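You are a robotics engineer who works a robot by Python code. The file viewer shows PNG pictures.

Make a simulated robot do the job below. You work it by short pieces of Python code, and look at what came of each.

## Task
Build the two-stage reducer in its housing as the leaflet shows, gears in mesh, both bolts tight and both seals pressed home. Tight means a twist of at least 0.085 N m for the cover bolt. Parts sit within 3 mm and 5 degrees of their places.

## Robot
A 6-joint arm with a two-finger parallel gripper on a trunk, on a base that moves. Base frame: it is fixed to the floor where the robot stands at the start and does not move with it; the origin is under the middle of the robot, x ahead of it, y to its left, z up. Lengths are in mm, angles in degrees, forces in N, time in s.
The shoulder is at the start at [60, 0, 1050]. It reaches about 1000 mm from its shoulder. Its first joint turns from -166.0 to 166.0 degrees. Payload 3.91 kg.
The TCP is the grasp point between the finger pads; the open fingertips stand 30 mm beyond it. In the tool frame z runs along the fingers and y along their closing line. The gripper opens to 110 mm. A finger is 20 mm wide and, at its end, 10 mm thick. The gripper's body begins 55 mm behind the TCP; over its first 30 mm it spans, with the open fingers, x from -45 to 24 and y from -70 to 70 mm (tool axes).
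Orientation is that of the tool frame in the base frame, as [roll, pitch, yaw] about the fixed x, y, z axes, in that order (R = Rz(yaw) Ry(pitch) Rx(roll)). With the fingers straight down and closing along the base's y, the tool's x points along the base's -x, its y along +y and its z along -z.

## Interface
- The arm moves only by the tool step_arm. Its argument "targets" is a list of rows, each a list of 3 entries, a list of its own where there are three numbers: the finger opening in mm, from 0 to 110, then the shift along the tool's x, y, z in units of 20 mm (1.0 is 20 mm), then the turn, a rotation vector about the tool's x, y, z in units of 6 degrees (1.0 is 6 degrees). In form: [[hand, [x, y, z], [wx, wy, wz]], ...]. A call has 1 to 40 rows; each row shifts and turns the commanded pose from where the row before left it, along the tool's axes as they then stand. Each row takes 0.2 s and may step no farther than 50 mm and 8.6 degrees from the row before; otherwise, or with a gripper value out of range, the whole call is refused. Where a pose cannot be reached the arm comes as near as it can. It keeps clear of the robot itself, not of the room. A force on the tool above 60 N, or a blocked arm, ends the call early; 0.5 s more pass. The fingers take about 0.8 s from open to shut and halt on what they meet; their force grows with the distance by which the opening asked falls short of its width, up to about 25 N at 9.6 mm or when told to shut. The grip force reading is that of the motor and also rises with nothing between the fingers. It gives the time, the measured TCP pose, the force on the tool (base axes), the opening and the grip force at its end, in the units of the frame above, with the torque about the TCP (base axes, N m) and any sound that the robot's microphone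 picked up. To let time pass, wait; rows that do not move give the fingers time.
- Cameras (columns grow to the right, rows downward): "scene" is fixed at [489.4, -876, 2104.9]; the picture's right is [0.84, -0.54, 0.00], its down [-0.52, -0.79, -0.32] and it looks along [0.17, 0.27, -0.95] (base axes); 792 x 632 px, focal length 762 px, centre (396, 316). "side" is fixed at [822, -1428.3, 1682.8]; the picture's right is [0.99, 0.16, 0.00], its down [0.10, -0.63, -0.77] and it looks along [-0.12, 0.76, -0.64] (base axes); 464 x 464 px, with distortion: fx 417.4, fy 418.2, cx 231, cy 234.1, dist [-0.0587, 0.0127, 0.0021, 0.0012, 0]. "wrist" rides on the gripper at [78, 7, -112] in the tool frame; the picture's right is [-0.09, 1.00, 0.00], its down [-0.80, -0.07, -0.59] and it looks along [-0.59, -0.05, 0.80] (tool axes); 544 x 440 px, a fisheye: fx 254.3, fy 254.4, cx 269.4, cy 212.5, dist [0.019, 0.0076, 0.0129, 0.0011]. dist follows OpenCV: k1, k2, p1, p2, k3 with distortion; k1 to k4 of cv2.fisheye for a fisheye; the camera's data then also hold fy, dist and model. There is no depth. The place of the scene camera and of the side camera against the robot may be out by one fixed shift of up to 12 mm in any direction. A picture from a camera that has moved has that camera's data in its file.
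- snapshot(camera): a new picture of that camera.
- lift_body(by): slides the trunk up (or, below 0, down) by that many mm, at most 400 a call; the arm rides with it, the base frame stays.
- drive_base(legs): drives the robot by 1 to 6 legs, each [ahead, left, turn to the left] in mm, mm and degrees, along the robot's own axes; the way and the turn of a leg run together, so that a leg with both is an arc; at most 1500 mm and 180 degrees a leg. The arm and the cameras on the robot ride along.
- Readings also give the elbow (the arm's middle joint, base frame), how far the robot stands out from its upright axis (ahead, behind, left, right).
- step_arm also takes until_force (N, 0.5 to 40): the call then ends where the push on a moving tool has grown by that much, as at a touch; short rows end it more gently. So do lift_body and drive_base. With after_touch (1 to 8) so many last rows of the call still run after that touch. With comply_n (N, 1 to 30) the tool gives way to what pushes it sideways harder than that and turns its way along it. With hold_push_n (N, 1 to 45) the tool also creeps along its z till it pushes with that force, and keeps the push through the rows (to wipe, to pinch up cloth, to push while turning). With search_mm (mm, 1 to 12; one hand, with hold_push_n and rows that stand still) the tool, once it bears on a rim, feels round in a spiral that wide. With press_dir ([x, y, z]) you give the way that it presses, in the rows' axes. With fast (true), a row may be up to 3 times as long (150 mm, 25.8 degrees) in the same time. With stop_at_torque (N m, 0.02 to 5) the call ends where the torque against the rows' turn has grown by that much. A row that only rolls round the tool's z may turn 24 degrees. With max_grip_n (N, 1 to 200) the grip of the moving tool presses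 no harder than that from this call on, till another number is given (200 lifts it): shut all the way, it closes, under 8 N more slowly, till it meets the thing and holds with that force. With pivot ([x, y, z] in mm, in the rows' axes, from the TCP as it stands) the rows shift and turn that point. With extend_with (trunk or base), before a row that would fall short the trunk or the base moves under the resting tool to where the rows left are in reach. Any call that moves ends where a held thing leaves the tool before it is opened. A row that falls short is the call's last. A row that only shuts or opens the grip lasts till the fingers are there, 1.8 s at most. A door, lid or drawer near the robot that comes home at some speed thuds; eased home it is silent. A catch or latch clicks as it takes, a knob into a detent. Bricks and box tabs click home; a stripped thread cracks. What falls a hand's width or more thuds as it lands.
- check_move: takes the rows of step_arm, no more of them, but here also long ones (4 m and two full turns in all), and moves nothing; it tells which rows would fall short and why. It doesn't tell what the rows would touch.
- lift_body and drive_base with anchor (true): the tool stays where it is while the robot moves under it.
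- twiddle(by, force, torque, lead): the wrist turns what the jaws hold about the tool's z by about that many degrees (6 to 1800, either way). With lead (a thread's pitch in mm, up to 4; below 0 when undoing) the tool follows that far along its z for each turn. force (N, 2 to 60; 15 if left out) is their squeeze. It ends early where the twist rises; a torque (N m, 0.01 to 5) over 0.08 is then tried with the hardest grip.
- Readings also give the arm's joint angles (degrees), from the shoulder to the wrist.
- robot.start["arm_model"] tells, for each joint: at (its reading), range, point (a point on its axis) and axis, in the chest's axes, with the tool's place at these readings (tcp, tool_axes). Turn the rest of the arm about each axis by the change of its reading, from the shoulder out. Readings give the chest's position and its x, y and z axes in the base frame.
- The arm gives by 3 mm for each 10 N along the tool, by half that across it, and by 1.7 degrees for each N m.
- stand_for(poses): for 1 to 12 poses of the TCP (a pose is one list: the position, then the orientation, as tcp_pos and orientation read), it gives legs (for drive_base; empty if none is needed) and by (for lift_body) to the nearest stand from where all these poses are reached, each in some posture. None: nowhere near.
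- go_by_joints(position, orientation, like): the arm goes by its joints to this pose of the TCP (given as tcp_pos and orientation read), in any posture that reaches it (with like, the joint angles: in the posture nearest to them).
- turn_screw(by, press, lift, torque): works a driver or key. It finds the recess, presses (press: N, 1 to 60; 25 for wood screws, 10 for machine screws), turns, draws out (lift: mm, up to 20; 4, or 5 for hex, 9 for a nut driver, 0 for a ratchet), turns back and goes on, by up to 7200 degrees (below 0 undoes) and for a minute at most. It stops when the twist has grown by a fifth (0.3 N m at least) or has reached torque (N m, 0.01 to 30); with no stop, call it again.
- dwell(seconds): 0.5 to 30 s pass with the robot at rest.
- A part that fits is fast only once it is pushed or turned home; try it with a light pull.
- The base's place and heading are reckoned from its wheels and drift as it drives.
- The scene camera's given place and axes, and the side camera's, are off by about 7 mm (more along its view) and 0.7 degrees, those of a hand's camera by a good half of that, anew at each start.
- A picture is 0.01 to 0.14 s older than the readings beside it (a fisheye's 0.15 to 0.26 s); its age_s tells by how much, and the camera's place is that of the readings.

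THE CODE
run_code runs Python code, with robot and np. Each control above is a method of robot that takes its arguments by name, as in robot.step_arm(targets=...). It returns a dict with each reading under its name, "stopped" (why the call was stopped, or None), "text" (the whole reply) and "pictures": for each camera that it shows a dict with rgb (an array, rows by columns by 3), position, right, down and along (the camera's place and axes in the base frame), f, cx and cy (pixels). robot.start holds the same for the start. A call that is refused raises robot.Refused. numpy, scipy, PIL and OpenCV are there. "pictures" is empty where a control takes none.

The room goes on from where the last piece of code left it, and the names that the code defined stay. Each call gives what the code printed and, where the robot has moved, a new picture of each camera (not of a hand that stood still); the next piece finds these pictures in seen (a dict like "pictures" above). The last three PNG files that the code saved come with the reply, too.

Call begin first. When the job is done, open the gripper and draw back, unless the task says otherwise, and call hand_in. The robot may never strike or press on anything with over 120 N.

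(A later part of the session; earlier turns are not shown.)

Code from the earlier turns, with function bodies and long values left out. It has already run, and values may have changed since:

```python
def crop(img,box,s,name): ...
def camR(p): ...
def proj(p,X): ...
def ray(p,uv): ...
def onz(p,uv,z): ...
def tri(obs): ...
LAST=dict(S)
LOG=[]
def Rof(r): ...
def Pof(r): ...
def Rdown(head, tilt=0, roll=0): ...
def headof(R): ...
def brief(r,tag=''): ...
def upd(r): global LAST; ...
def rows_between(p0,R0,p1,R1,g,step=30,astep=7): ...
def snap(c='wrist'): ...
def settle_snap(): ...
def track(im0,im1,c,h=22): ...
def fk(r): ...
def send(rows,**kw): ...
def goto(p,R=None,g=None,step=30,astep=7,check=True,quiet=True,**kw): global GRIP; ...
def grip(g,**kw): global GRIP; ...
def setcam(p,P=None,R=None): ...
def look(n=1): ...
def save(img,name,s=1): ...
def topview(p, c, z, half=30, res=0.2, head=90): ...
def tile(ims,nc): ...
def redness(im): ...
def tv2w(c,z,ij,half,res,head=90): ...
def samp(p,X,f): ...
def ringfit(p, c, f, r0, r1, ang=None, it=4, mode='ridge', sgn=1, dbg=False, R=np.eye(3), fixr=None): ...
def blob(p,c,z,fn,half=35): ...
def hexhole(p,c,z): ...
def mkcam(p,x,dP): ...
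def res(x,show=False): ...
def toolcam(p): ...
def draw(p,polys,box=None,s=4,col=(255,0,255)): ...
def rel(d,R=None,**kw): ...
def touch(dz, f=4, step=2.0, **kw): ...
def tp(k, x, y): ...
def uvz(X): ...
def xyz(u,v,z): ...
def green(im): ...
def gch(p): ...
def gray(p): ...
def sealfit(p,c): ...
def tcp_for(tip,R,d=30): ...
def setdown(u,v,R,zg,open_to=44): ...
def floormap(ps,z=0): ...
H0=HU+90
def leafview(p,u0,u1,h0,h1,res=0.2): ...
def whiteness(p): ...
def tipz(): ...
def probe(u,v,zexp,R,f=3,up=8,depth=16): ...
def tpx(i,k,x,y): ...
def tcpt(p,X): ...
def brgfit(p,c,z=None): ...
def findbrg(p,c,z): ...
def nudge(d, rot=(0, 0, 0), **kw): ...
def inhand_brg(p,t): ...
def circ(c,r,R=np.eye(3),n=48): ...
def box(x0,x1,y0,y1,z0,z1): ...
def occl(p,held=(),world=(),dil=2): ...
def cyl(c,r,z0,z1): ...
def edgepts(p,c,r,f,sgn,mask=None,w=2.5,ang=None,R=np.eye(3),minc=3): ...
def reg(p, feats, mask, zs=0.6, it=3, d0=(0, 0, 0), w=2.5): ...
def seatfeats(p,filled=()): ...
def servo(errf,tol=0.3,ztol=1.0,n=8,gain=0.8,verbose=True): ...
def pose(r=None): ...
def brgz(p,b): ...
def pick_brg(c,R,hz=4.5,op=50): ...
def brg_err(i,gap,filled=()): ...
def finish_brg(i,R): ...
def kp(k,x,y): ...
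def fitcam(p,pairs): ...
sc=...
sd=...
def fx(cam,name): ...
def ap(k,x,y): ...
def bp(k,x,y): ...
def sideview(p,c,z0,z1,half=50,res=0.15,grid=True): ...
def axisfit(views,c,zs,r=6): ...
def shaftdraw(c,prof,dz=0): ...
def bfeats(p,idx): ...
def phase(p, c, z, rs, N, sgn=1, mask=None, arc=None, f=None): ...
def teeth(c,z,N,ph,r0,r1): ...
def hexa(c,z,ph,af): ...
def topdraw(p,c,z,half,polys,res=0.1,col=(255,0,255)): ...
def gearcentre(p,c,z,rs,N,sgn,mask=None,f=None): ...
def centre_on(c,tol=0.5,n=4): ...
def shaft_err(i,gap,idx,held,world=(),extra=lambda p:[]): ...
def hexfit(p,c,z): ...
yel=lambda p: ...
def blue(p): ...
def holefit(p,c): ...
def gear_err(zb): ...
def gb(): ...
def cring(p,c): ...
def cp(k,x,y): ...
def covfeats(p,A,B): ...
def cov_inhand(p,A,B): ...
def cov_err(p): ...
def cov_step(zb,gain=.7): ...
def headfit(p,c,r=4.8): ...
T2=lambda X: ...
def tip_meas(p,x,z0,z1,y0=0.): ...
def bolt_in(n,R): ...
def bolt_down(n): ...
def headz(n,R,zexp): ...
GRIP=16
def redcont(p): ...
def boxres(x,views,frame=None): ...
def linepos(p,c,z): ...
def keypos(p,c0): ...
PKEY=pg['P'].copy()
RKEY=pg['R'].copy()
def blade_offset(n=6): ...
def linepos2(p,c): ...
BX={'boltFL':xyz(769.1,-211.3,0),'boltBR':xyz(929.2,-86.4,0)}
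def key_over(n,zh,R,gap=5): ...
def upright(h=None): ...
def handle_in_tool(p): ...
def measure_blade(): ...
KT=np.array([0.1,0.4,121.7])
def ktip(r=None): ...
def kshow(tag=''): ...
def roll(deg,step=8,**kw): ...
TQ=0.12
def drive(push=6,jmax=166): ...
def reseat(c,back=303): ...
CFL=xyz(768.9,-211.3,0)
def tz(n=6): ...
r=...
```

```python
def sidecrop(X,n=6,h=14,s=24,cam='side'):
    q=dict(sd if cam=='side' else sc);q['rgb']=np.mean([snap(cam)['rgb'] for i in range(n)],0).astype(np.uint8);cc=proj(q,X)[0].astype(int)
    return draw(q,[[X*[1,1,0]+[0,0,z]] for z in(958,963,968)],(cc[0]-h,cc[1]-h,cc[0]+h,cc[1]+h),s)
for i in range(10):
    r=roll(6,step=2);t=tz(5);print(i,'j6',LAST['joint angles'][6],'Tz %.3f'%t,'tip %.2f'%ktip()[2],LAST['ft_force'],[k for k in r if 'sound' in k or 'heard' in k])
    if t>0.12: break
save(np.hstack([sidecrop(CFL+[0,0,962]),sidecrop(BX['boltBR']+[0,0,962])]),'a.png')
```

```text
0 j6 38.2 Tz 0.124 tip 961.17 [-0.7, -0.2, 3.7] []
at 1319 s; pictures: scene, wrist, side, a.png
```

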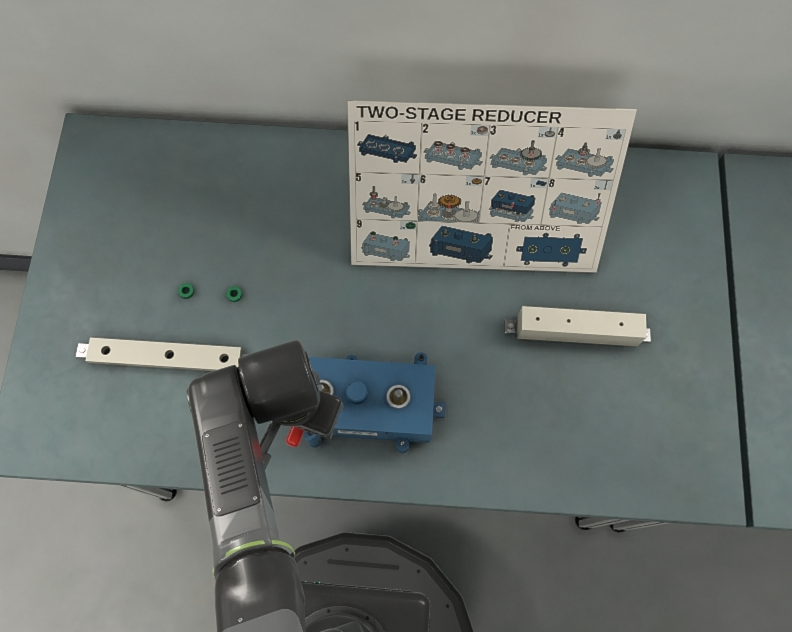

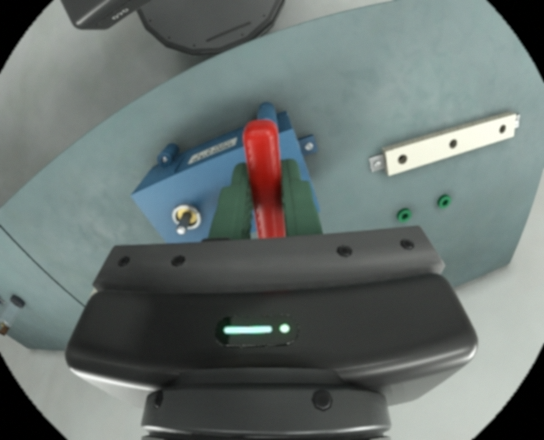

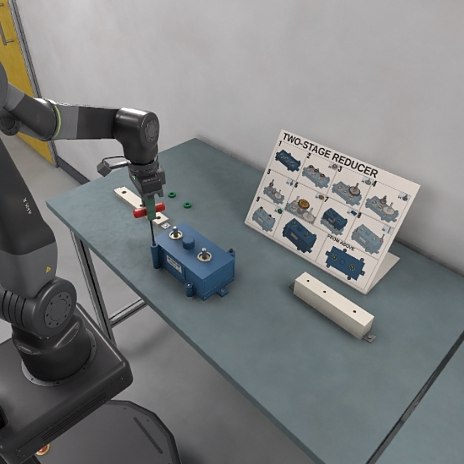

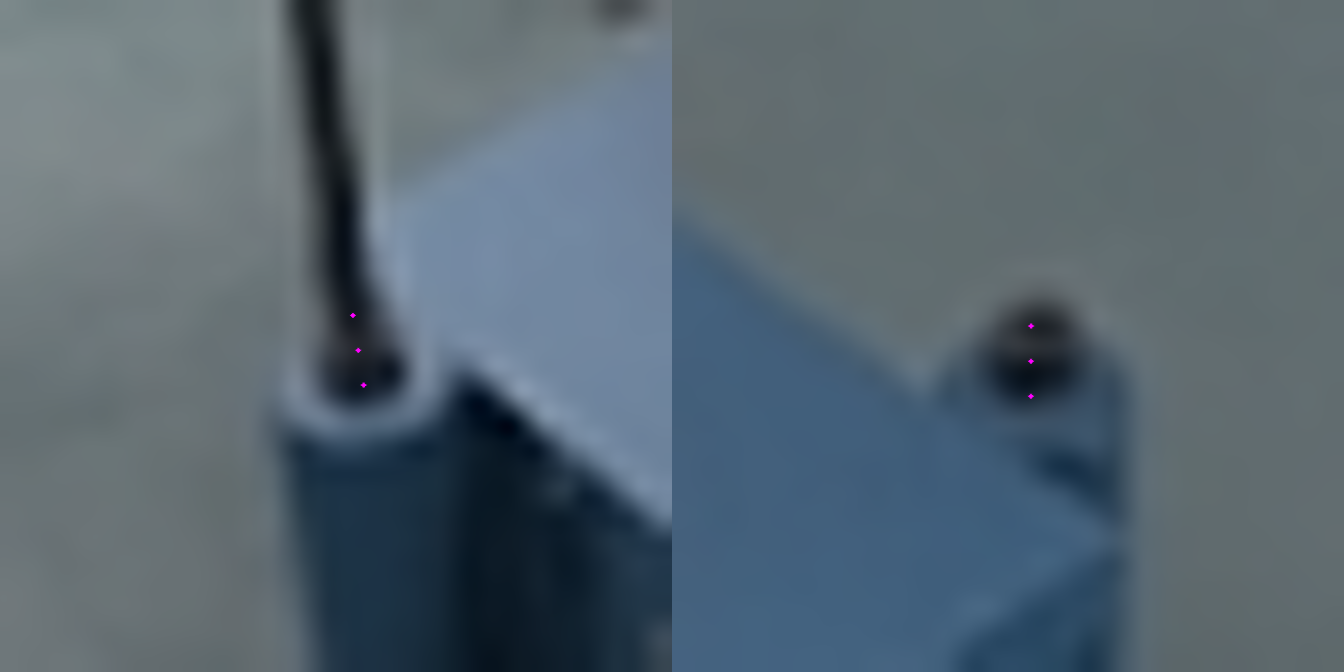

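```python
print('now',tz(10))
for i in range(6):
    r=roll(3,step=1.5);t0=r['torque'][2];t=tz(8);print(i,'j6',LAST['joint angles'][6],'Tz %.3f'%t,t0,'tip %.2f'%ktip()[2],LAST['ft_force'],[k for k in r if 'sound' in k or 'heard' in k])
    if t>0.135: break
print(set(k for r in LOG for k in r))
```

```text
now 0.091
0 j6 41.2 Tz 0.091 0.15 tip 961.35 [-0.6, -0.9, 3.8] []
1 j6 44.3 Tz 0.080 0.18 tip 961.05 [-2.0, -1.0, 4.1] []
2 j6 47.0 Tz 0.101 0.19 tip 961.19 [-0.9, 0.5, 3.8] []
3 j6 50.2 Tz 0.129 0.22 tip 961.46 [0.1, 0.1, 2.8] []
4 j6 53.3 Tz 0.116 0.17 tip 961.33 [0.1, 0.5, 3.9] []
5 j6 56.4 Tz 0.139 0.26 tip 961.12 [-0.2, -1.2, 3.0] []
{'joint angles', 'elbow', 'tcp_pos', 'stopped in row 3', 'strokes', 'stopped in row 15', 'robot x, y, heading', 'stopped in row 4', 'stopped', "joints allow a turn about the tool's z of", 'time', 'chest axes', 'stopped in row 5', 'mean force', 'torque', 'stopped in row 13', 'grasp_force', 'turned', 'grip_width', 'stopped in row 11', 'stopped in row 34', 'stopped in row 12', 'stopped in row 10', 'chest position', 'trunk travel left (down, up)', 'stopped in row 9', 'stopped in row 22', 'stopped in row 39', 'fingers rolled', 'text', 'orientation', 'stopped in row 24', 'stopped in row 20', 'ft_force', 'stopped in row 8', 'stopped in row 17', 'stands out'}
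at 1352 s; pictures: scene, wrist, side
```

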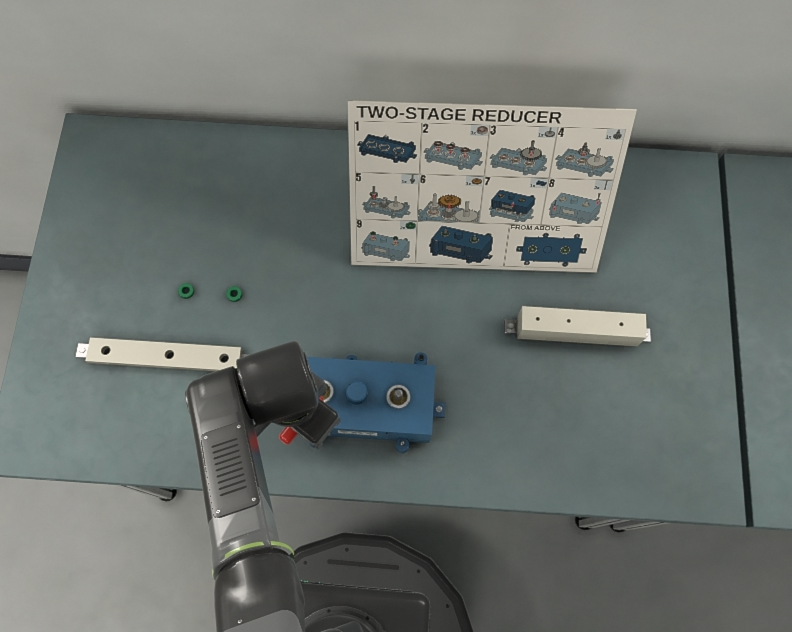

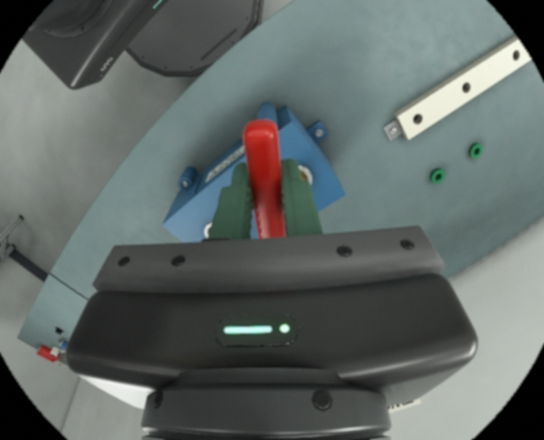

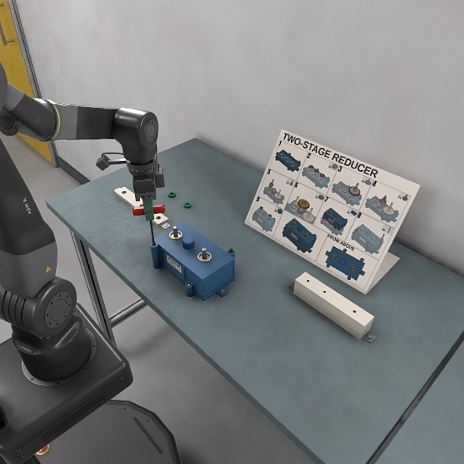

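```python
def sounds(since=0):
    o=[]
    for r in LOG:
        if r.get('time',0)>=since:
            for l in r.get('text','').split('\n'):
                if any(w in l.lower() for w in('sound','heard','click','crack','thud','snap')): o.append((r['time'],l))
    return o
print(sounds())
roll(-2.5,step=1.25);print(tz(3))
r=send([[GRIP,[0,0,-.1],[0,0,0]]]*6,until_force=14);kshow('out')
rel([0,0,15],step=8)
CBR=BX['boltBR']
p,e=key_over('boltBR',968.3,Rdown(H0+150),gap=3);kshow()
r=touch(7,2.5,0.5);kshow('touch')
for i in range(14):
    r=roll(10,step=2.5,hold_push_n=5,stop_at_torque=TQ);kshow(i)
    if ktip()[2]<964.6 or r['stopped']: break
```

```text
[]
0.023333333333333334
out tip [ 769.53 -210.77  971.83] head -31.6 j6 53.6 lean [-0.49  0.23] F [-0.03 -0.64  0.7 ] Tz 0.0 
Traceback (most recent call last):
  File "code96", line 14, in <module>
    p,e=key_over('boltBR',968.3,Rdown(H0+150),gap=3);kshow()
        ~~~~~~~~^^^^^^^^^^^^^^^^^^^^^^^^^^^^^^^^^^^^
  File "code87", line 7, in key_over
    goto(P*[1,1,0]+[0,0,1140]);goto(c+[0,0,1140],R,step=25)
                               ~~~~^^^^^^^^^^^^^^^^^^^^^^^^
  File "code8", line 19, in goto
    if 'every row is in reach' not in c: raise RuntimeError(c)
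                                         ^^^^^^^^^^^^^^^^^^^^^
RuntimeError: would fall short: row 21, 22, 23, 24, 25, 26 (row 21: joint 6 at its end (1 is at the shoulder); short by 3.0 mm and 4.0 degrees; another posture of the arm reaches the last pose; with extend_with the robot looks for a place from which the rows are in reach)
at 1357 s; pictures: scene, wrist, side
```

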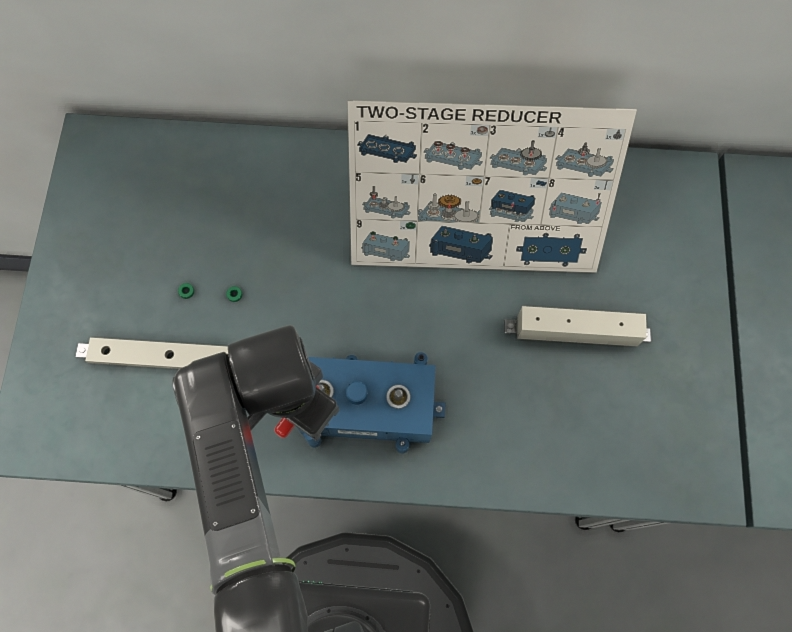

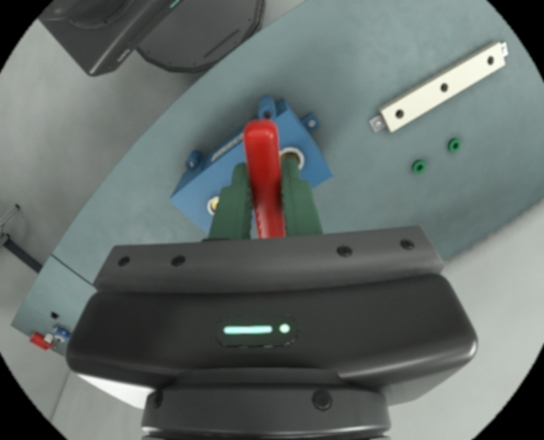

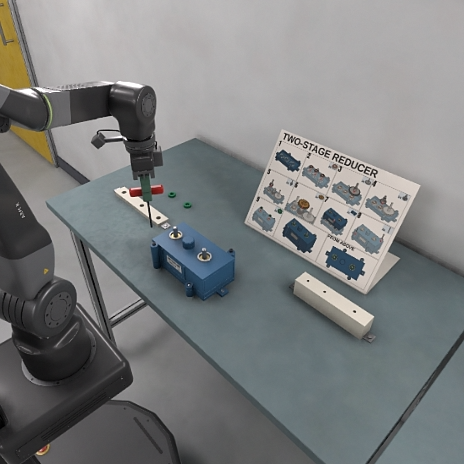

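```python
goto(xyz(850,-150,1140),Rdown(H0+60))
p,e=key_over('boltBR',968.3,Rdown(H0+150),gap=3);kshow()
r=touch(7,2.5,0.5);kshow('touch')
for i in range(14):
    r=roll(10,step=2.5,hold_push_n=5,stop_at_torque=TQ);kshow(i)
    if ktip()[2]<964.6 or r['stopped']: break
```

```text
err [ 0.28  0.54 -3.27]
  err [ 0.36  0.7  -1.18]
  err [ 0.08 -0.03 -0.34]
 tip [929.12 -86.37 971.64] head -209.7 j6 -153.9 lean [-0.12 -0.13] F [ 0.23 -0.03  0.03] Tz -0.01 
touch tip [929.64 -87.   966.94] head -209.8 j6 -154.0 lean [-0.12 -0.13] F [-0.49  0.51 -0.9 ] Tz 0.01 stopped in row 12: the force on the tool changed by as much as was asked; the commanded pose now lies on the row's line, as far along as the tool got
0 tip [929.68 -86.85 964.95] head -219.8 j6 -143.3 lean [0.46 0.13] F [ 1.04 -0.24 -0.3 ] Tz 0.0 
1 tip [929.5  -87.19 963.8 ] head -230.0 j6 -133.6 lean [-0.01  0.17] F [ 0.2 -0.1  3.5] Tz 0.01
at 1375 s; pictures: scene, wrist, side
```

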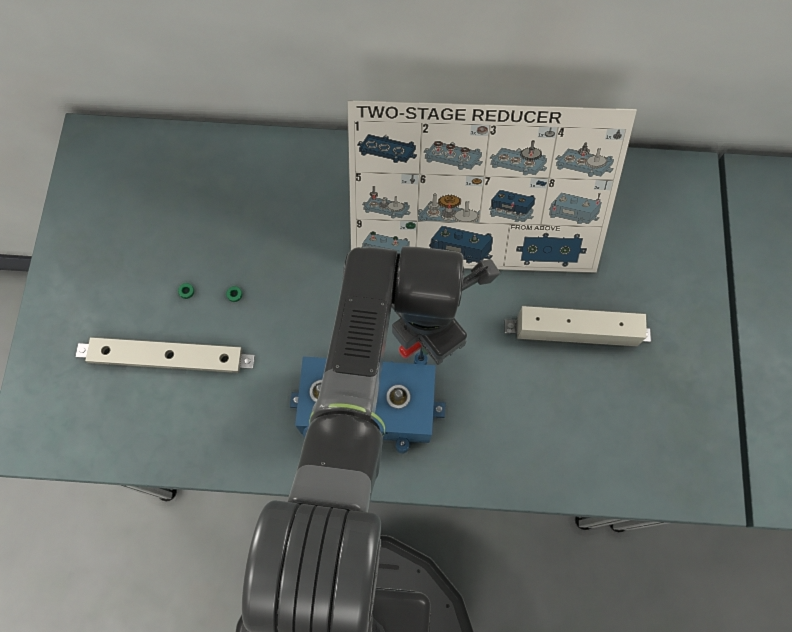

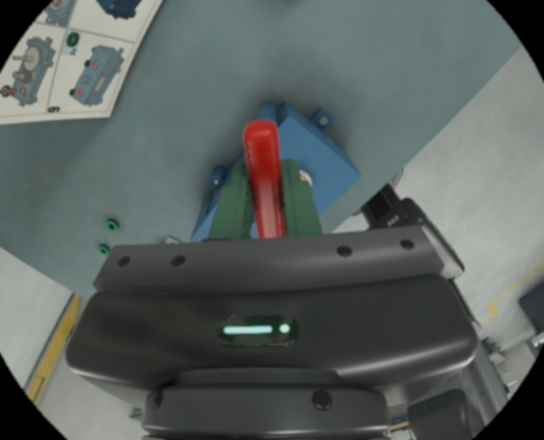

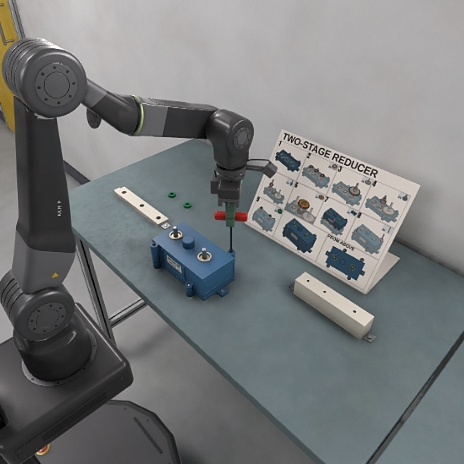

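```python
t_s=LAST['time']
r=drive()
for s_ in range(5):
    if r['stopped']: break
    if not reseat(CBR): print('not seated');break
    r=drive()
print(sounds(t_s))
```

```text
drive 299 tip [930.39 -86.08 963.61] head -169.4 j6 165.7 lean [-0.    0.37] F [0.09 0.56 3.5 ] Tz -0.01 
  seat tip [929.51 -86.63 963.27] head -226.6 j6 -137.2 lean [-0.08  0.38] F [-0.84  0.    4.95] Tz 0.01 
drive 303 tip [929.47 -86.3  962.44] head -169.7 j6 165.9 lean [-0.08  0.4 ] F [ 0.43 -0.93  6.3 ] Tz 0.01 
  seat tip [929.12 -87.09 962.45] head -226.6 j6 -137.3 lean [-0.29  0.  ] F [-0.45  0.11  5.21] Tz -0.03 
drive 303 tip [930.17 -86.07 962.03] head -169.6 j6 166.1 lean [0.2  0.27] F [-0.26  1.04  6.  ] Tz 0.0 
  seat tip [929.74 -86.82 961.6 ] head -227.1 j6 -136.5 lean [ 0.06 -0.31] F [ 0.02 -1.63  5.21] Tz 0.0 
drive 217 tip [929.33 -85.07 961.6 ] head -84.4 j6 80.8 lean [ 0.05 -0.54] F [-0.6  -1.05  1.6 ] Tz 0.0 stopped in row 28: the torque grew by the amount asked; the commanded pose is now the measured one
[]
at 1437 s; pictures: scene, wrist, side
```

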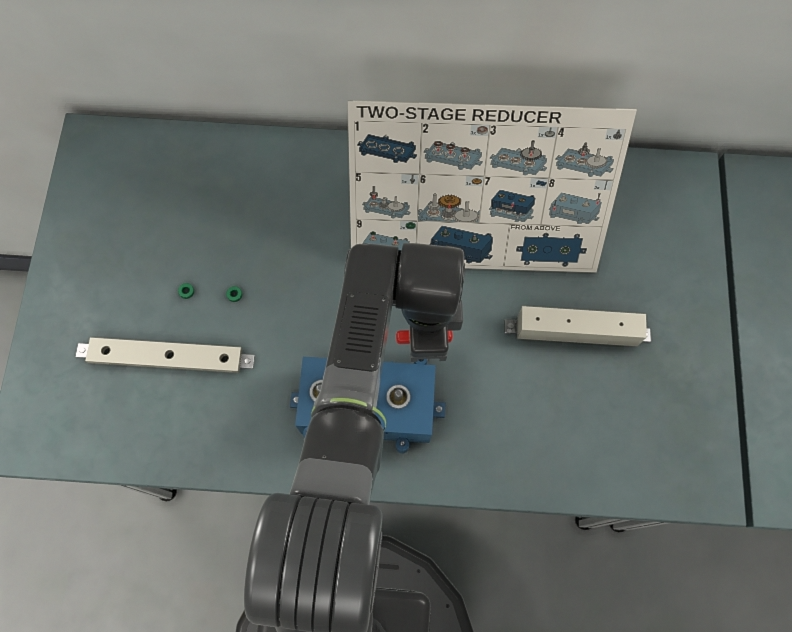

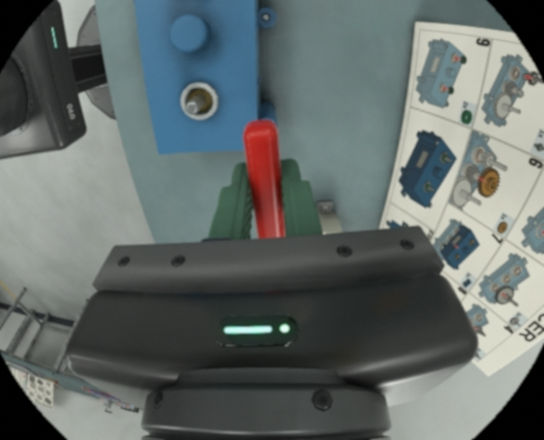

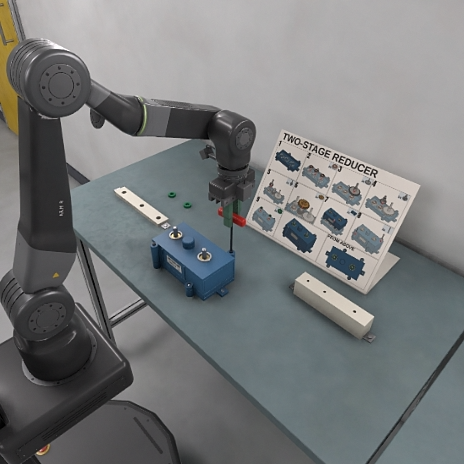

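```python
r=send([[GRIP,[0,0,0],[0,0,0]]]*6,hold_push_n=6);kshow('push');print(tz(4))
imm=[]
for i in range(16):
    r=roll(3,step=1.5);t0=r['torque'][2];imm.append(t0);t=tz(6);print(i,'j6',LAST['joint angles'][6],'held %.3f'%t,'turning',t0,'tip %.2f'%ktip()[2],LAST['ft_force'])
    if (t>0.125 and i>=8) or (len(imm)>=3 and np.mean(imm[-3:])>0.21): break
print(sounds(t_s))
save(np.hstack([sidecrop(CFL+[0,0,962]),sidecrop(BX['boltBR']+[0,0,962])]),'a.png')
```

```text
push tip [929.72 -84.97 961.23] head -84.5 j6 80.8 lean [-0.03 -0.21] F [-0.42 -1.01  4.78] Tz 0.02 
0.02
0 j6 83.4 held 0.052 turning 0.13 tip 961.13 [-1.0, -0.6, 6.6]
1 j6 86.3 held 0.093 turning 0.13 tip 960.95 [-1.4, -0.9, 5.6]
2 j6 89.3 held 0.100 turning 0.12 tip 961.19 [0.1, -0.2, 7.3]
3 j6 92.5 held 0.075 turning 0.18 tip 961.13 [-2.2, -0.5, 7.3]
4 j6 95.3 held 0.122 turning 0.14 tip 961.33 [-0.5, -0.1, 6.5]
5 j6 98.4 held 0.142 turning 0.17 tip 961.32 [-0.1, -2.0, 6.2]
6 j6 101.4 held 0.108 turning 0.15 tip 960.74 [-1.3, -1.1, 5.8]
7 j6 104.4 held 0.132 turning 0.2 tip 961.14 [-0.2, -2.3, 6.1]
8 j6 107.5 held 0.138 turning 0.17 tip 960.93 [0.7, -1.1, 5.7]
[]
at 1474 s; pictures: scene, wrist, side, a.png
```

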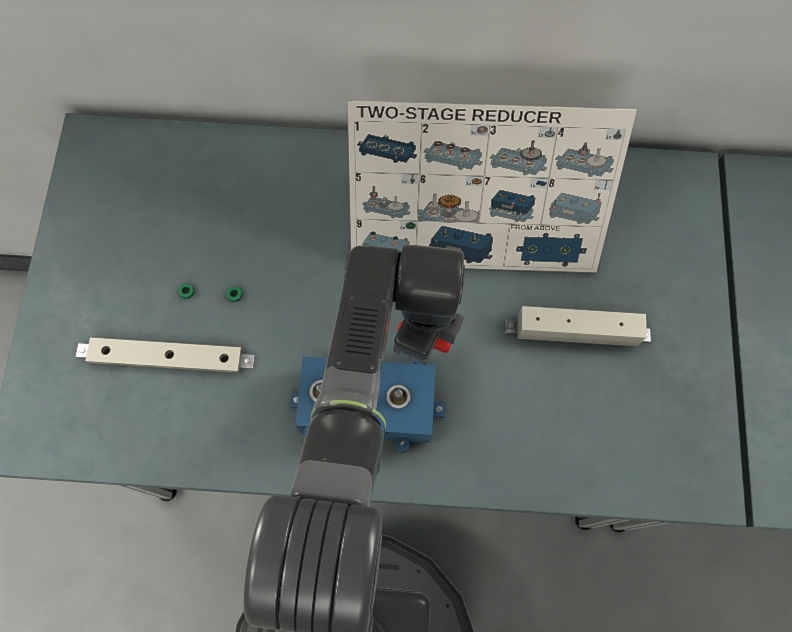

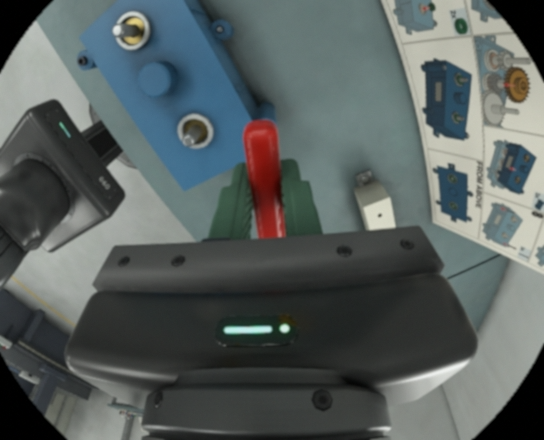

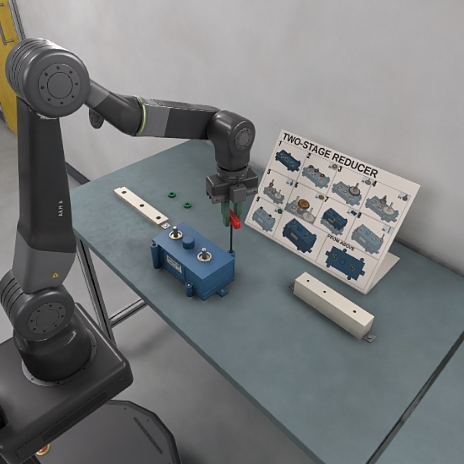

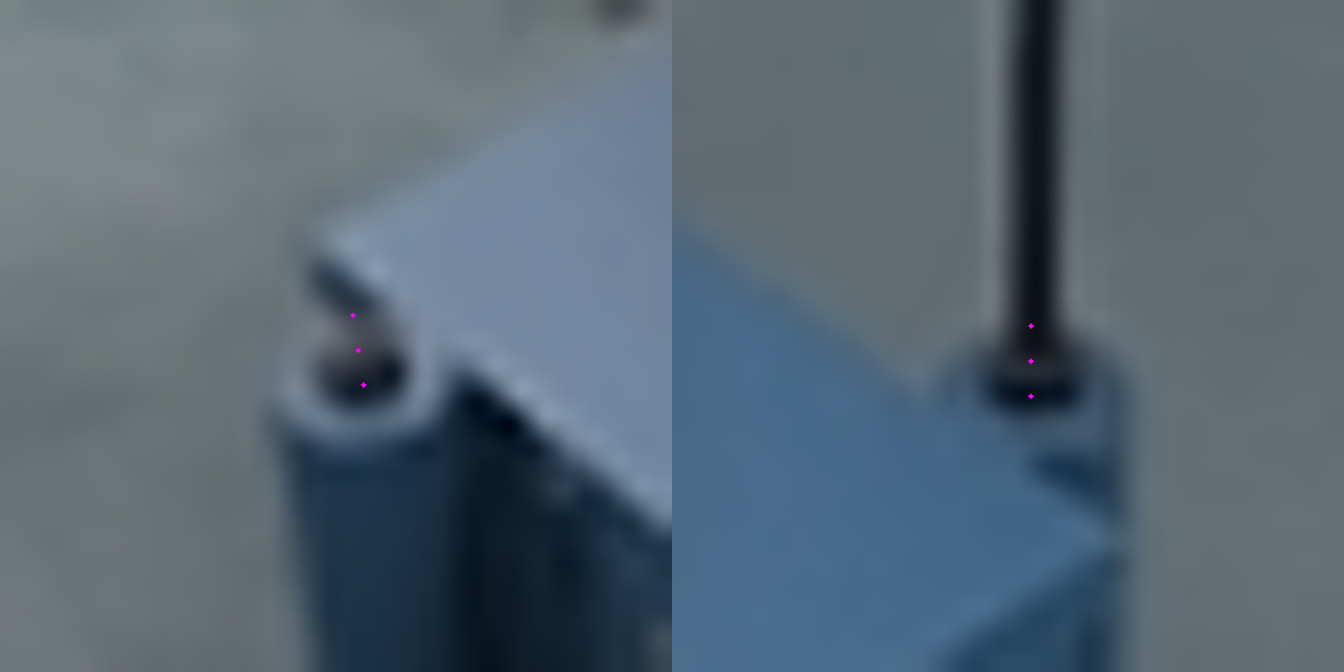

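```python
r=roll(4,step=1.3);print(r['torque'][2],tz(6))
roll(-2.5,step=1.25)
r=send([[GRIP,[0,0,-.1],[0,0,0]]]*6,until_force=14);kshow('out');rel([0,0,15],step=8)
BX['boltFL']=xyz(769.0,-211.4,0)
p,e=key_over('boltFL',965,Rdown(H0-31.6),gap=3);kshow()
r=touch(9,3,0.6);r=send([[GRIP,[0,0,0],[0,0,0]]]*6,hold_push_n=6);kshow('seat')
k=0
while ktip()[2]>962.2 and k<8:
    r=roll(8,step=2,hold_push_n=5,stop_at_torque=TQ);k+=1;kshow('feel')
    if r['stopped']: break
if ktip()[2]<962.2:
    for i in range(6):
        r=roll(2,step=1);t0=r['torque'][2];t=tz(5);print(i,'j6',LAST['joint angles'][6],'held %.3f'%t,'turning',t0,'tip %.2f'%ktip()[2])
        if t>0.115 or t0>0.18: break
print(sounds(t_s))
```

```text
0.18 0.17333333333333334
out tip [930.11 -85.45 962.75] head -112.7 j6 108.5 lean [-0.41 -0.22] F [-0.82 -0.23 -1.  ] Tz 0.0 stopped in row 6: the force on the tool changed by as much as was asked; the commanded pose now lies on the row's line, as far along as the tool got
  err [ 1.15 -0.26 -3.52]
  err [-0.06 -0.02 -0.67]
 tip [ 769.06 -211.38  968.67] head -31.7 j6 54.2 lean [-0.09 -0.04] F [ 0.22 -0.31 -0.67] Tz -0.01 
seat tip [ 768.98 -211.09  963.36] head -31.6 j6 53.6 lean [-0.45 -0.06] F [-1.7  -0.94  4.96] Tz 0.01 
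feel tip [ 768.95 -211.34  963.76] head -39.5 j6 62.0 lean [-0.15  0.17] F [-1.02 -0.12  6.7 ] Tz 0.0 
feel tip [ 768.84 -211.05  963.83] head -47.4 j6 70.1 lean [-0.03  0.11] F [-0.78 -1.31  5.9 ] Tz 0.03 
feel tip [ 769.01 -211.16  963.94] head -55.5 j6 77.5 lean [-0.42 -0.15] F [-0.13 -0.84  5.8 ] Tz 0.01 
feel tip [ 768.88 -210.8   964.01] head -63.5 j6 85.6 lean [-0.26 -0.3 ] F [-0.72 -1.39  4.7 ] Tz 0.01 
feel tip [ 769.44 -211.53  963.57] head -71.5 j6 94.1 lean [ 0.05 -0.08] F [-1.07  0.46  3.4 ] Tz -0.04 
feel tip [ 769.   -210.96  961.57] head -79.1 j6 101.6 lean [-0.08 -0.04] F [-1.29 -0.44 -0.1 ] Tz 0.0 
0 j6 103.8 held 0.004 turning -0.01 tip 961.62
1 j6 105.2 held 0.012 turning -0.01 tip 961.67
2 j6 107.2 held 0.006 turning 0.0 tip 961.18
3 j6 109.6 held -0.000 turning -0.01 tip 961.99
4 j6 112.3 held 0.012 turning 0.03 tip 962.22
5 j6 113.5 held 0.018 turning 0.04 tip 961.99
[]
at 1520 s; pictures: scene, wrist, side
```

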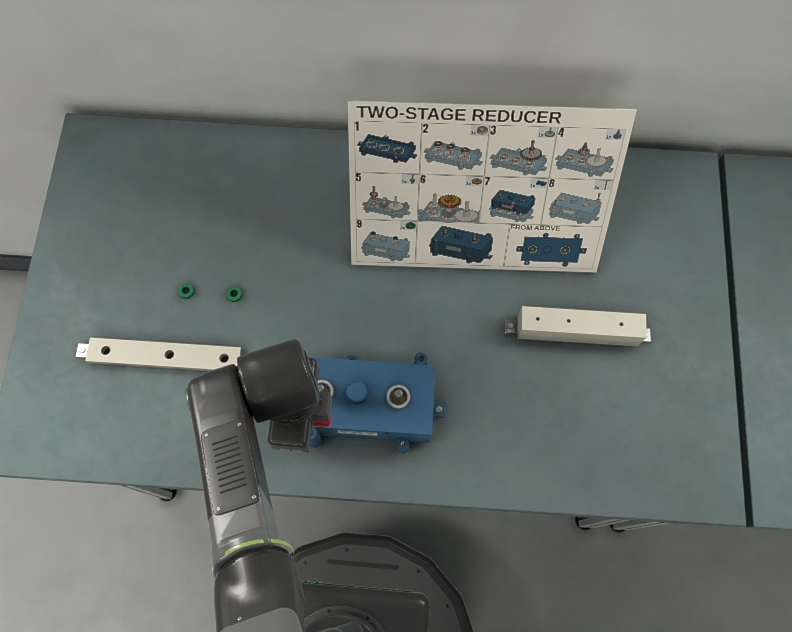

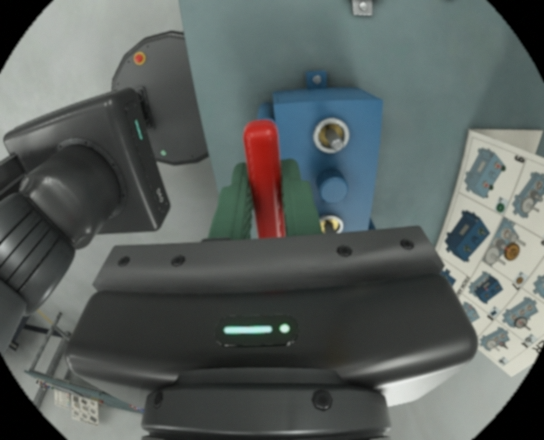

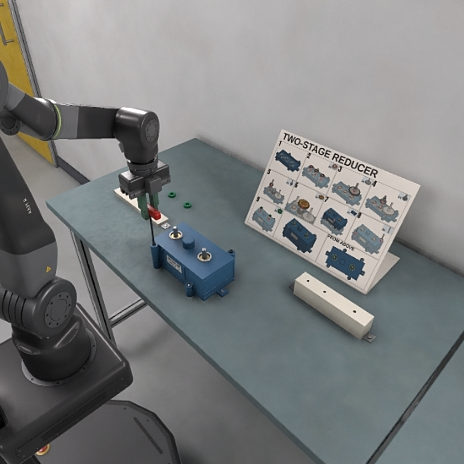

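```python
import inspect
t0=tz(6);print('zero',t0)
for k in range(8):
    roll(1.5,step=1.5);v=tz(4);kshow('%.3f'%(v-t0))
    if abs(v-t0)>0.115: break
print(sounds(1500))
```

```text
zero 0.018333333333333337
0.037 tip [ 769.29 -210.54  961.84] head -92.9 j6 115.5 lean [-0.07  0.18] F [-1.02 -0.27 -2.49] Tz 0.04 
0.112 tip [ 769.46 -210.77  961.9 ] head -94.2 j6 116.9 lean [0.09 0.03] F [ 0.01 -0.97 -2.39] Tz 0.14 
0.152 tip [ 769.19 -211.36  961.94] head -95.4 j6 118.2 lean [ 0.12 -0.06] F [ 0.25 -0.55 -2.69] Tz 0.16 
[]
at 1530 s; pictures: scene, wrist, side
```

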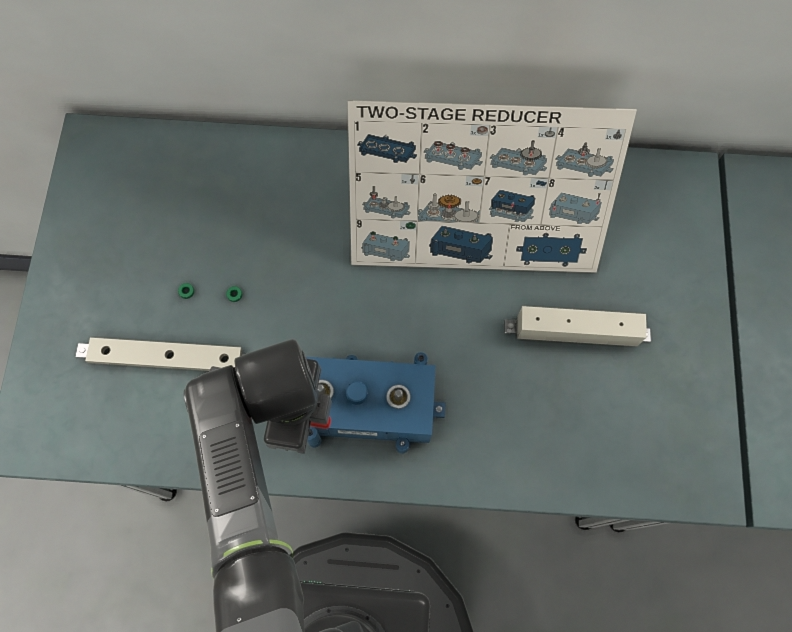

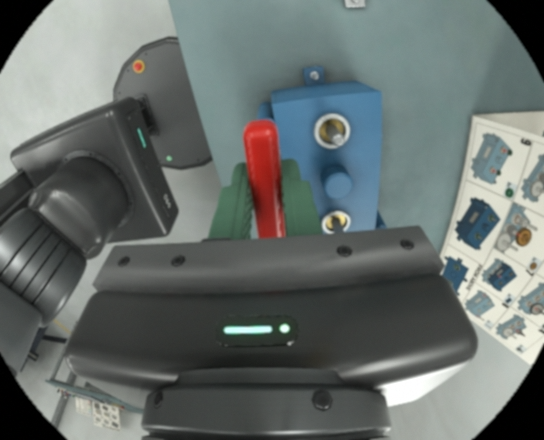

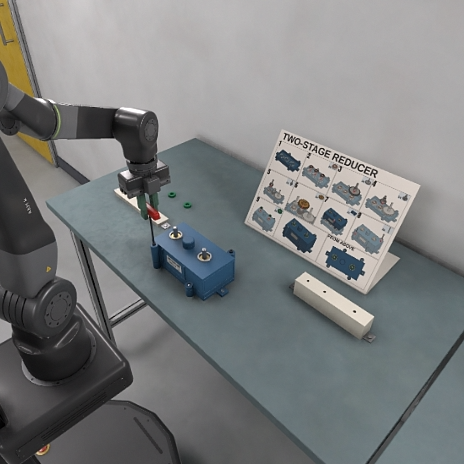

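```python
roll(-8,step=2);v=tz(4);kshow('%.3f'%(v-t0))
r=send([[GRIP,[0,0,-1.5/20],[0,0,0]]]*8,until_force=8);kshow('up');print(r['stopped'])
if not r['stopped']:
    P,R=pose();goto(P*[1,1,0]+[0,0,1140]);kshow()
print(sounds(1500))
```

```text
-0.028 tip [ 769.33 -210.71  962.01] head -87.8 j6 110.7 lean [0.17 0.07] F [-0.1  -0.38 -0.99] Tz 0.0 
up tip [ 769.41 -210.26  973.52] head -87.9 j6 110.6 lean [0.05 0.13] F [-0.69  0.61  0.  ] Tz 0.0 
None
 tip [ 769.08 -210.82 1018.31] head -87.8 j6 110.6 lean [0.09 0.04] F [-0.07 -0.92 -0.8 ] Tz 0.02 
[]
at 1536 s; pictures: scene, wrist, side
```

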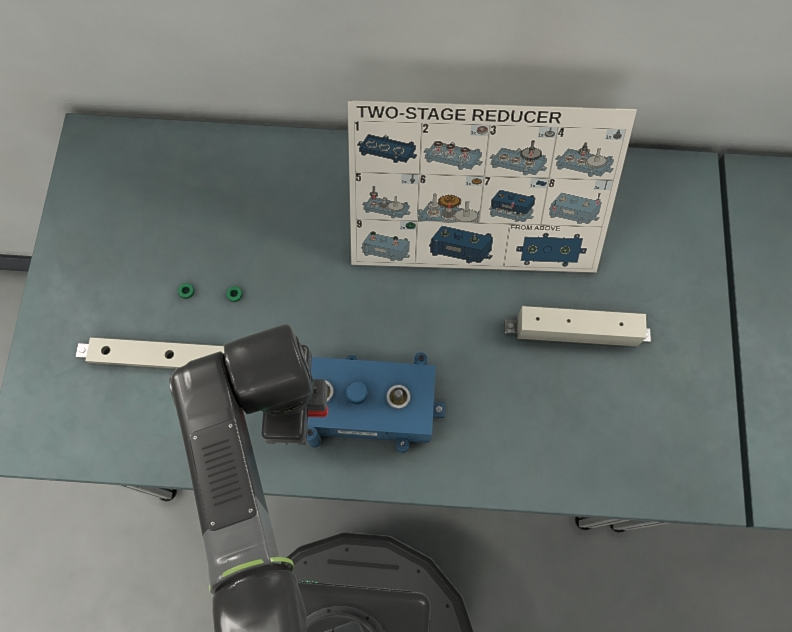

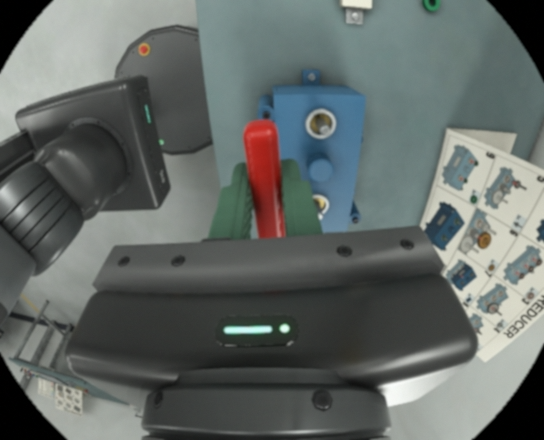

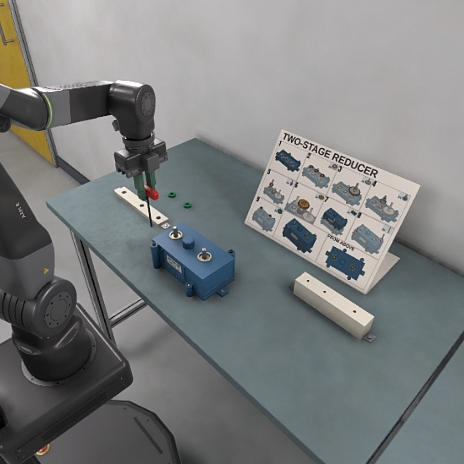

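```python
goto(xyz(1050,-150,1140),Rdown(H0));goto(xyz(1050,-150,1042),Rdown(H0));kshow()
xb=measure_blade();print(PKEY,uvz(PKEY),headof(RKEY)-H0)
```

```text
 tip [1047.45 -148.8   921.66] head 0.2 j6 -20.9 lean [-0.6  -0.26] F [-0.24 -0.18  0.3 ] Tz 0.0 
[[ 0.01  0.09  0.23  0.22]
 [-0.16 -0.15 -0.14 -0.22]
 [ 0.37  0.1   0.08  0.09]]
[1011.55 -734.53 1001.67] [1250.11    0.33 1001.67] -89.95579882342922
at 1561 s; pictures: scene, wrist, side
```

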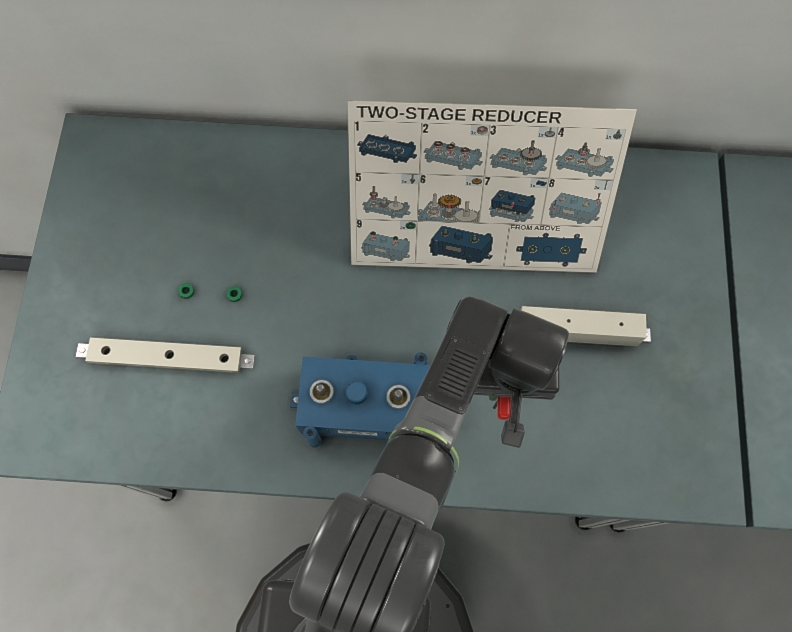

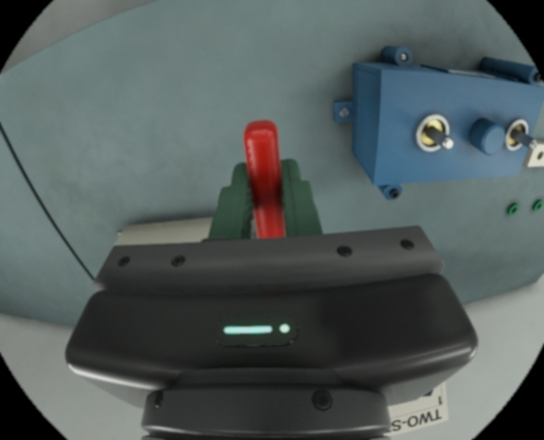

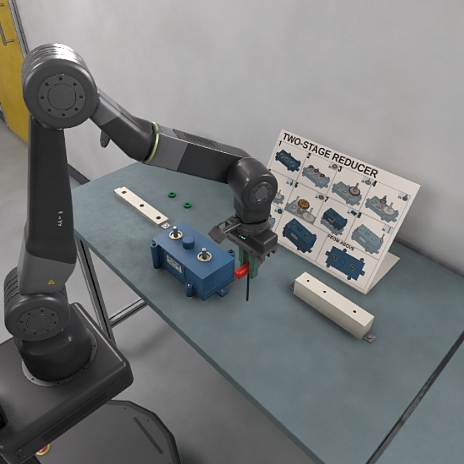

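```python
KT=np.array([0.2,-0.1,121.7])
goto(xyz(1050,-150,1090));goto(xyz(1150,-80,1090),RKEY);goto(xyz(1250.2,0.4,1085),RKEY)
BX['keyhole']=xyz(1250.2,0.4,0)
p,e=key_over('keyhole',928.5,RKEY,gap=4);kshow()
save(sidecrop(xyz(1250.2,0.4,930)),'s.png') if True else None
```

```text
err [ 0.89 -1.03 -3.36]
  err [ 0.05 -0.38 -1.01]
  err [0.57 0.23 0.13]
  err [0.57 0.23 0.13]
  err [0.57 0.23 0.13]
  err [-1.27 -0.28 -0.53]
 tip [1251.47    0.68  933.03] head -90.1 j6 58.0 lean [0.4  0.33] F [ 0.22 -0.22 -0.21] Tz -0.01
at 1574 s; pictures: scene, wrist, side, s.png
```

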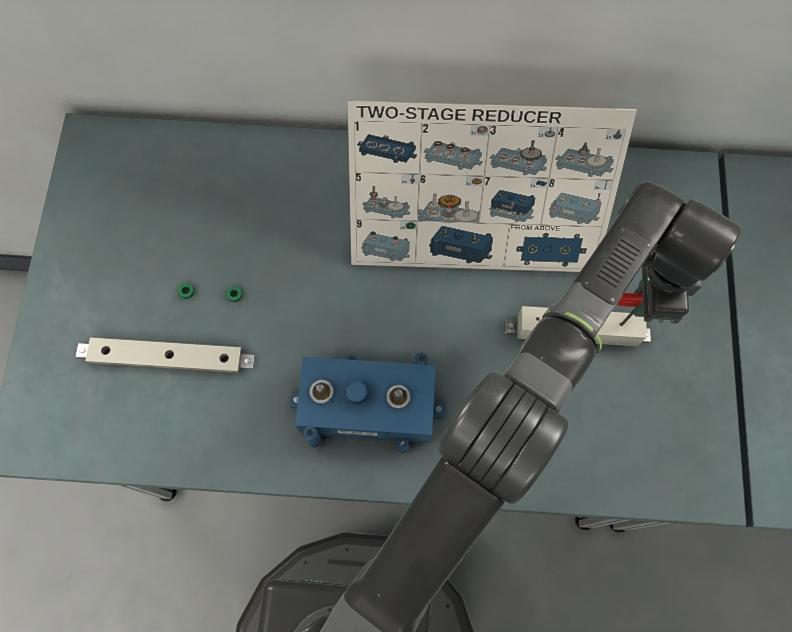

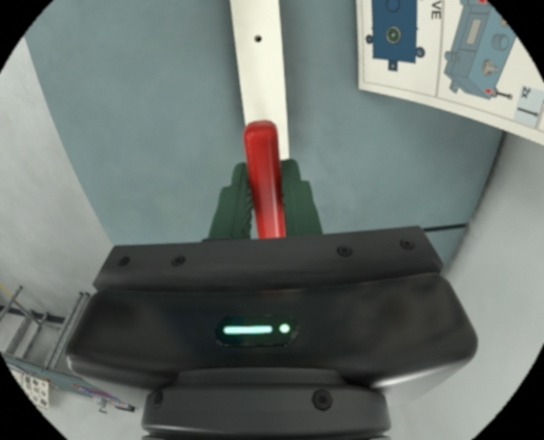

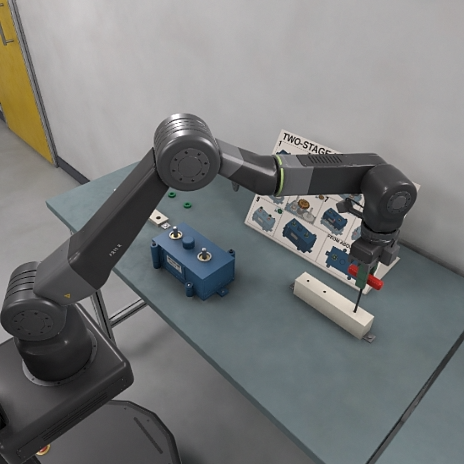

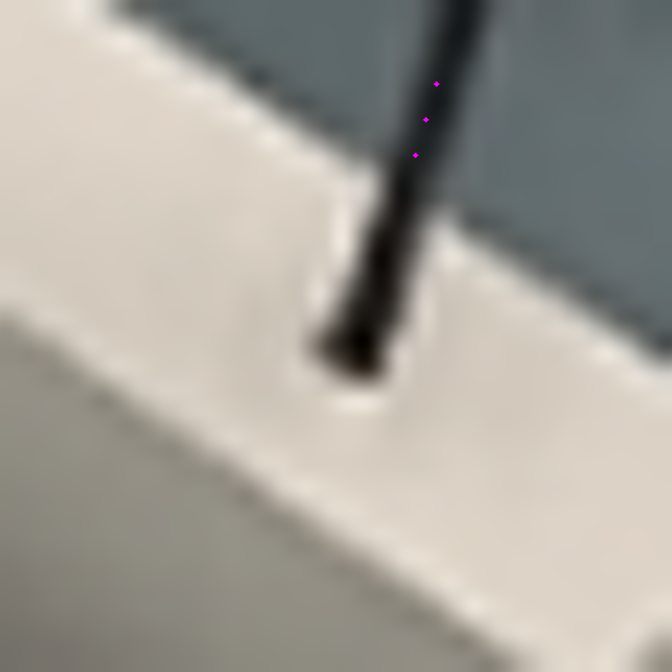

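```python
P,R=pose()
goto(xyz(1250.2,0.4,933)-RKEY@KT,RKEY);kshow()
ef=lambda p:xyz(1250.2,0.4,932)-(p['P']+p['R']@KT)
p,e=servo(ef,tol=0.6,gain=0.6,n=4);kshow()
r=touch(10,f=3,step=1.);kshow('touch')
```

```text
tip [1249.57    0.55  932.57] head -89.7 j6 57.7 lean [-0.11 -0.3 ] F [-0.38 -0.15 -0.5 ] Tz -0.02 
  err [ 0.46 -0.55 -0.56]
  err [ 0.19  0.81 -0.61]
  err [ 0.42 -0.43 -0.58]
 tip [1249.78    0.83  932.58] head -89.7 j6 57.7 lean [-0.05 -0.21] F [ 0.05 -0.34 -0.62] Tz 0.01 
touch tip [1250.68    0.55  921.16] head -89.7 j6 57.6 lean [-0.05 -0.21] F [-0.76 -1.17 -0.2 ] Tz -0.01
at 1579 s; pictures: scene, wrist, side
```

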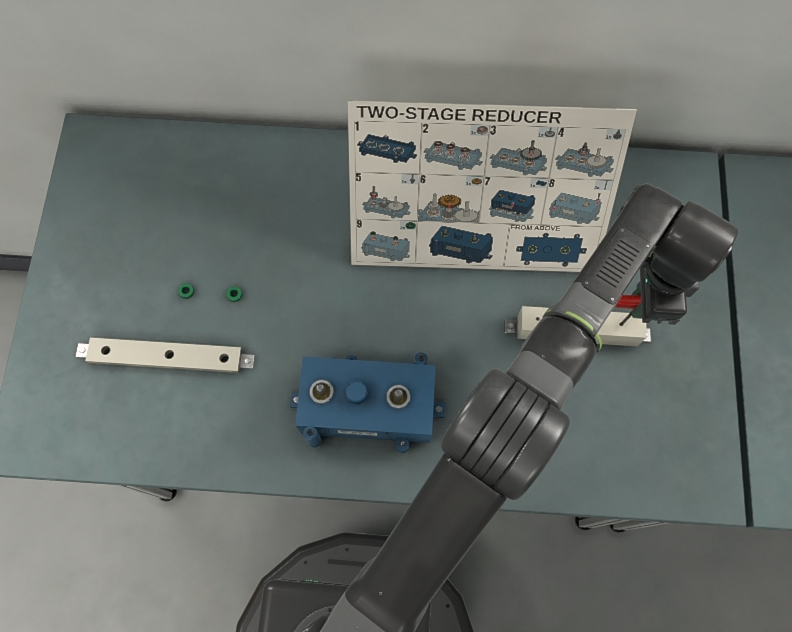

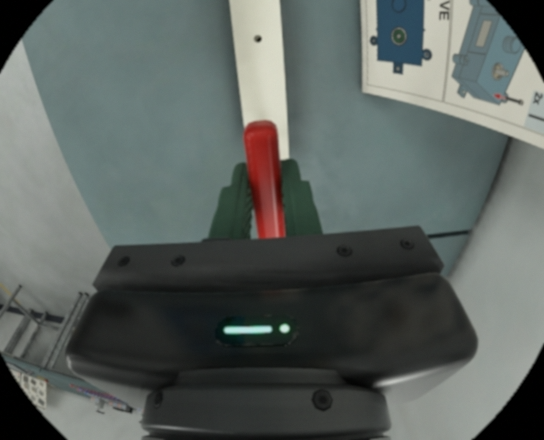

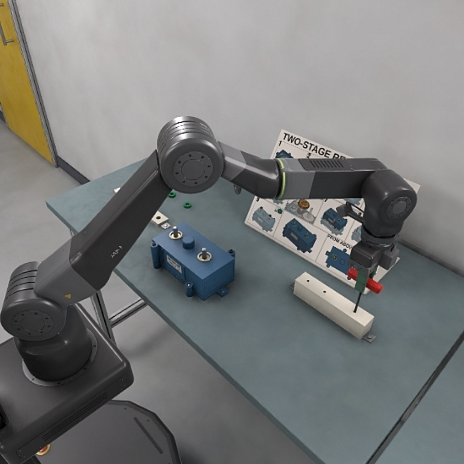

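```python
r=touch(36,f=4,step=3.);kshow('touch')
if not r['stopped']:
    r=touch(8,f=3,step=1.);kshow('touch')
```

```text
touch tip [1250.24   -0.34  885.79] head -89.7 j6 57.6 lean [-0.06 -0.22] F [-0.56  0.09  0.2 ] Tz 0.03 
touch tip [1250.5     0.32  880.31] head -89.7 j6 57.6 lean [-0.   -0.13] F [-0.21  0.46  0.4 ] Tz -0.02 stopped in row 8: the force on the tool changed by as much as was asked; the commanded pose now lies on the row's line, as far along as the tool got
at 1584 s; pictures: scene, wrist, side
```

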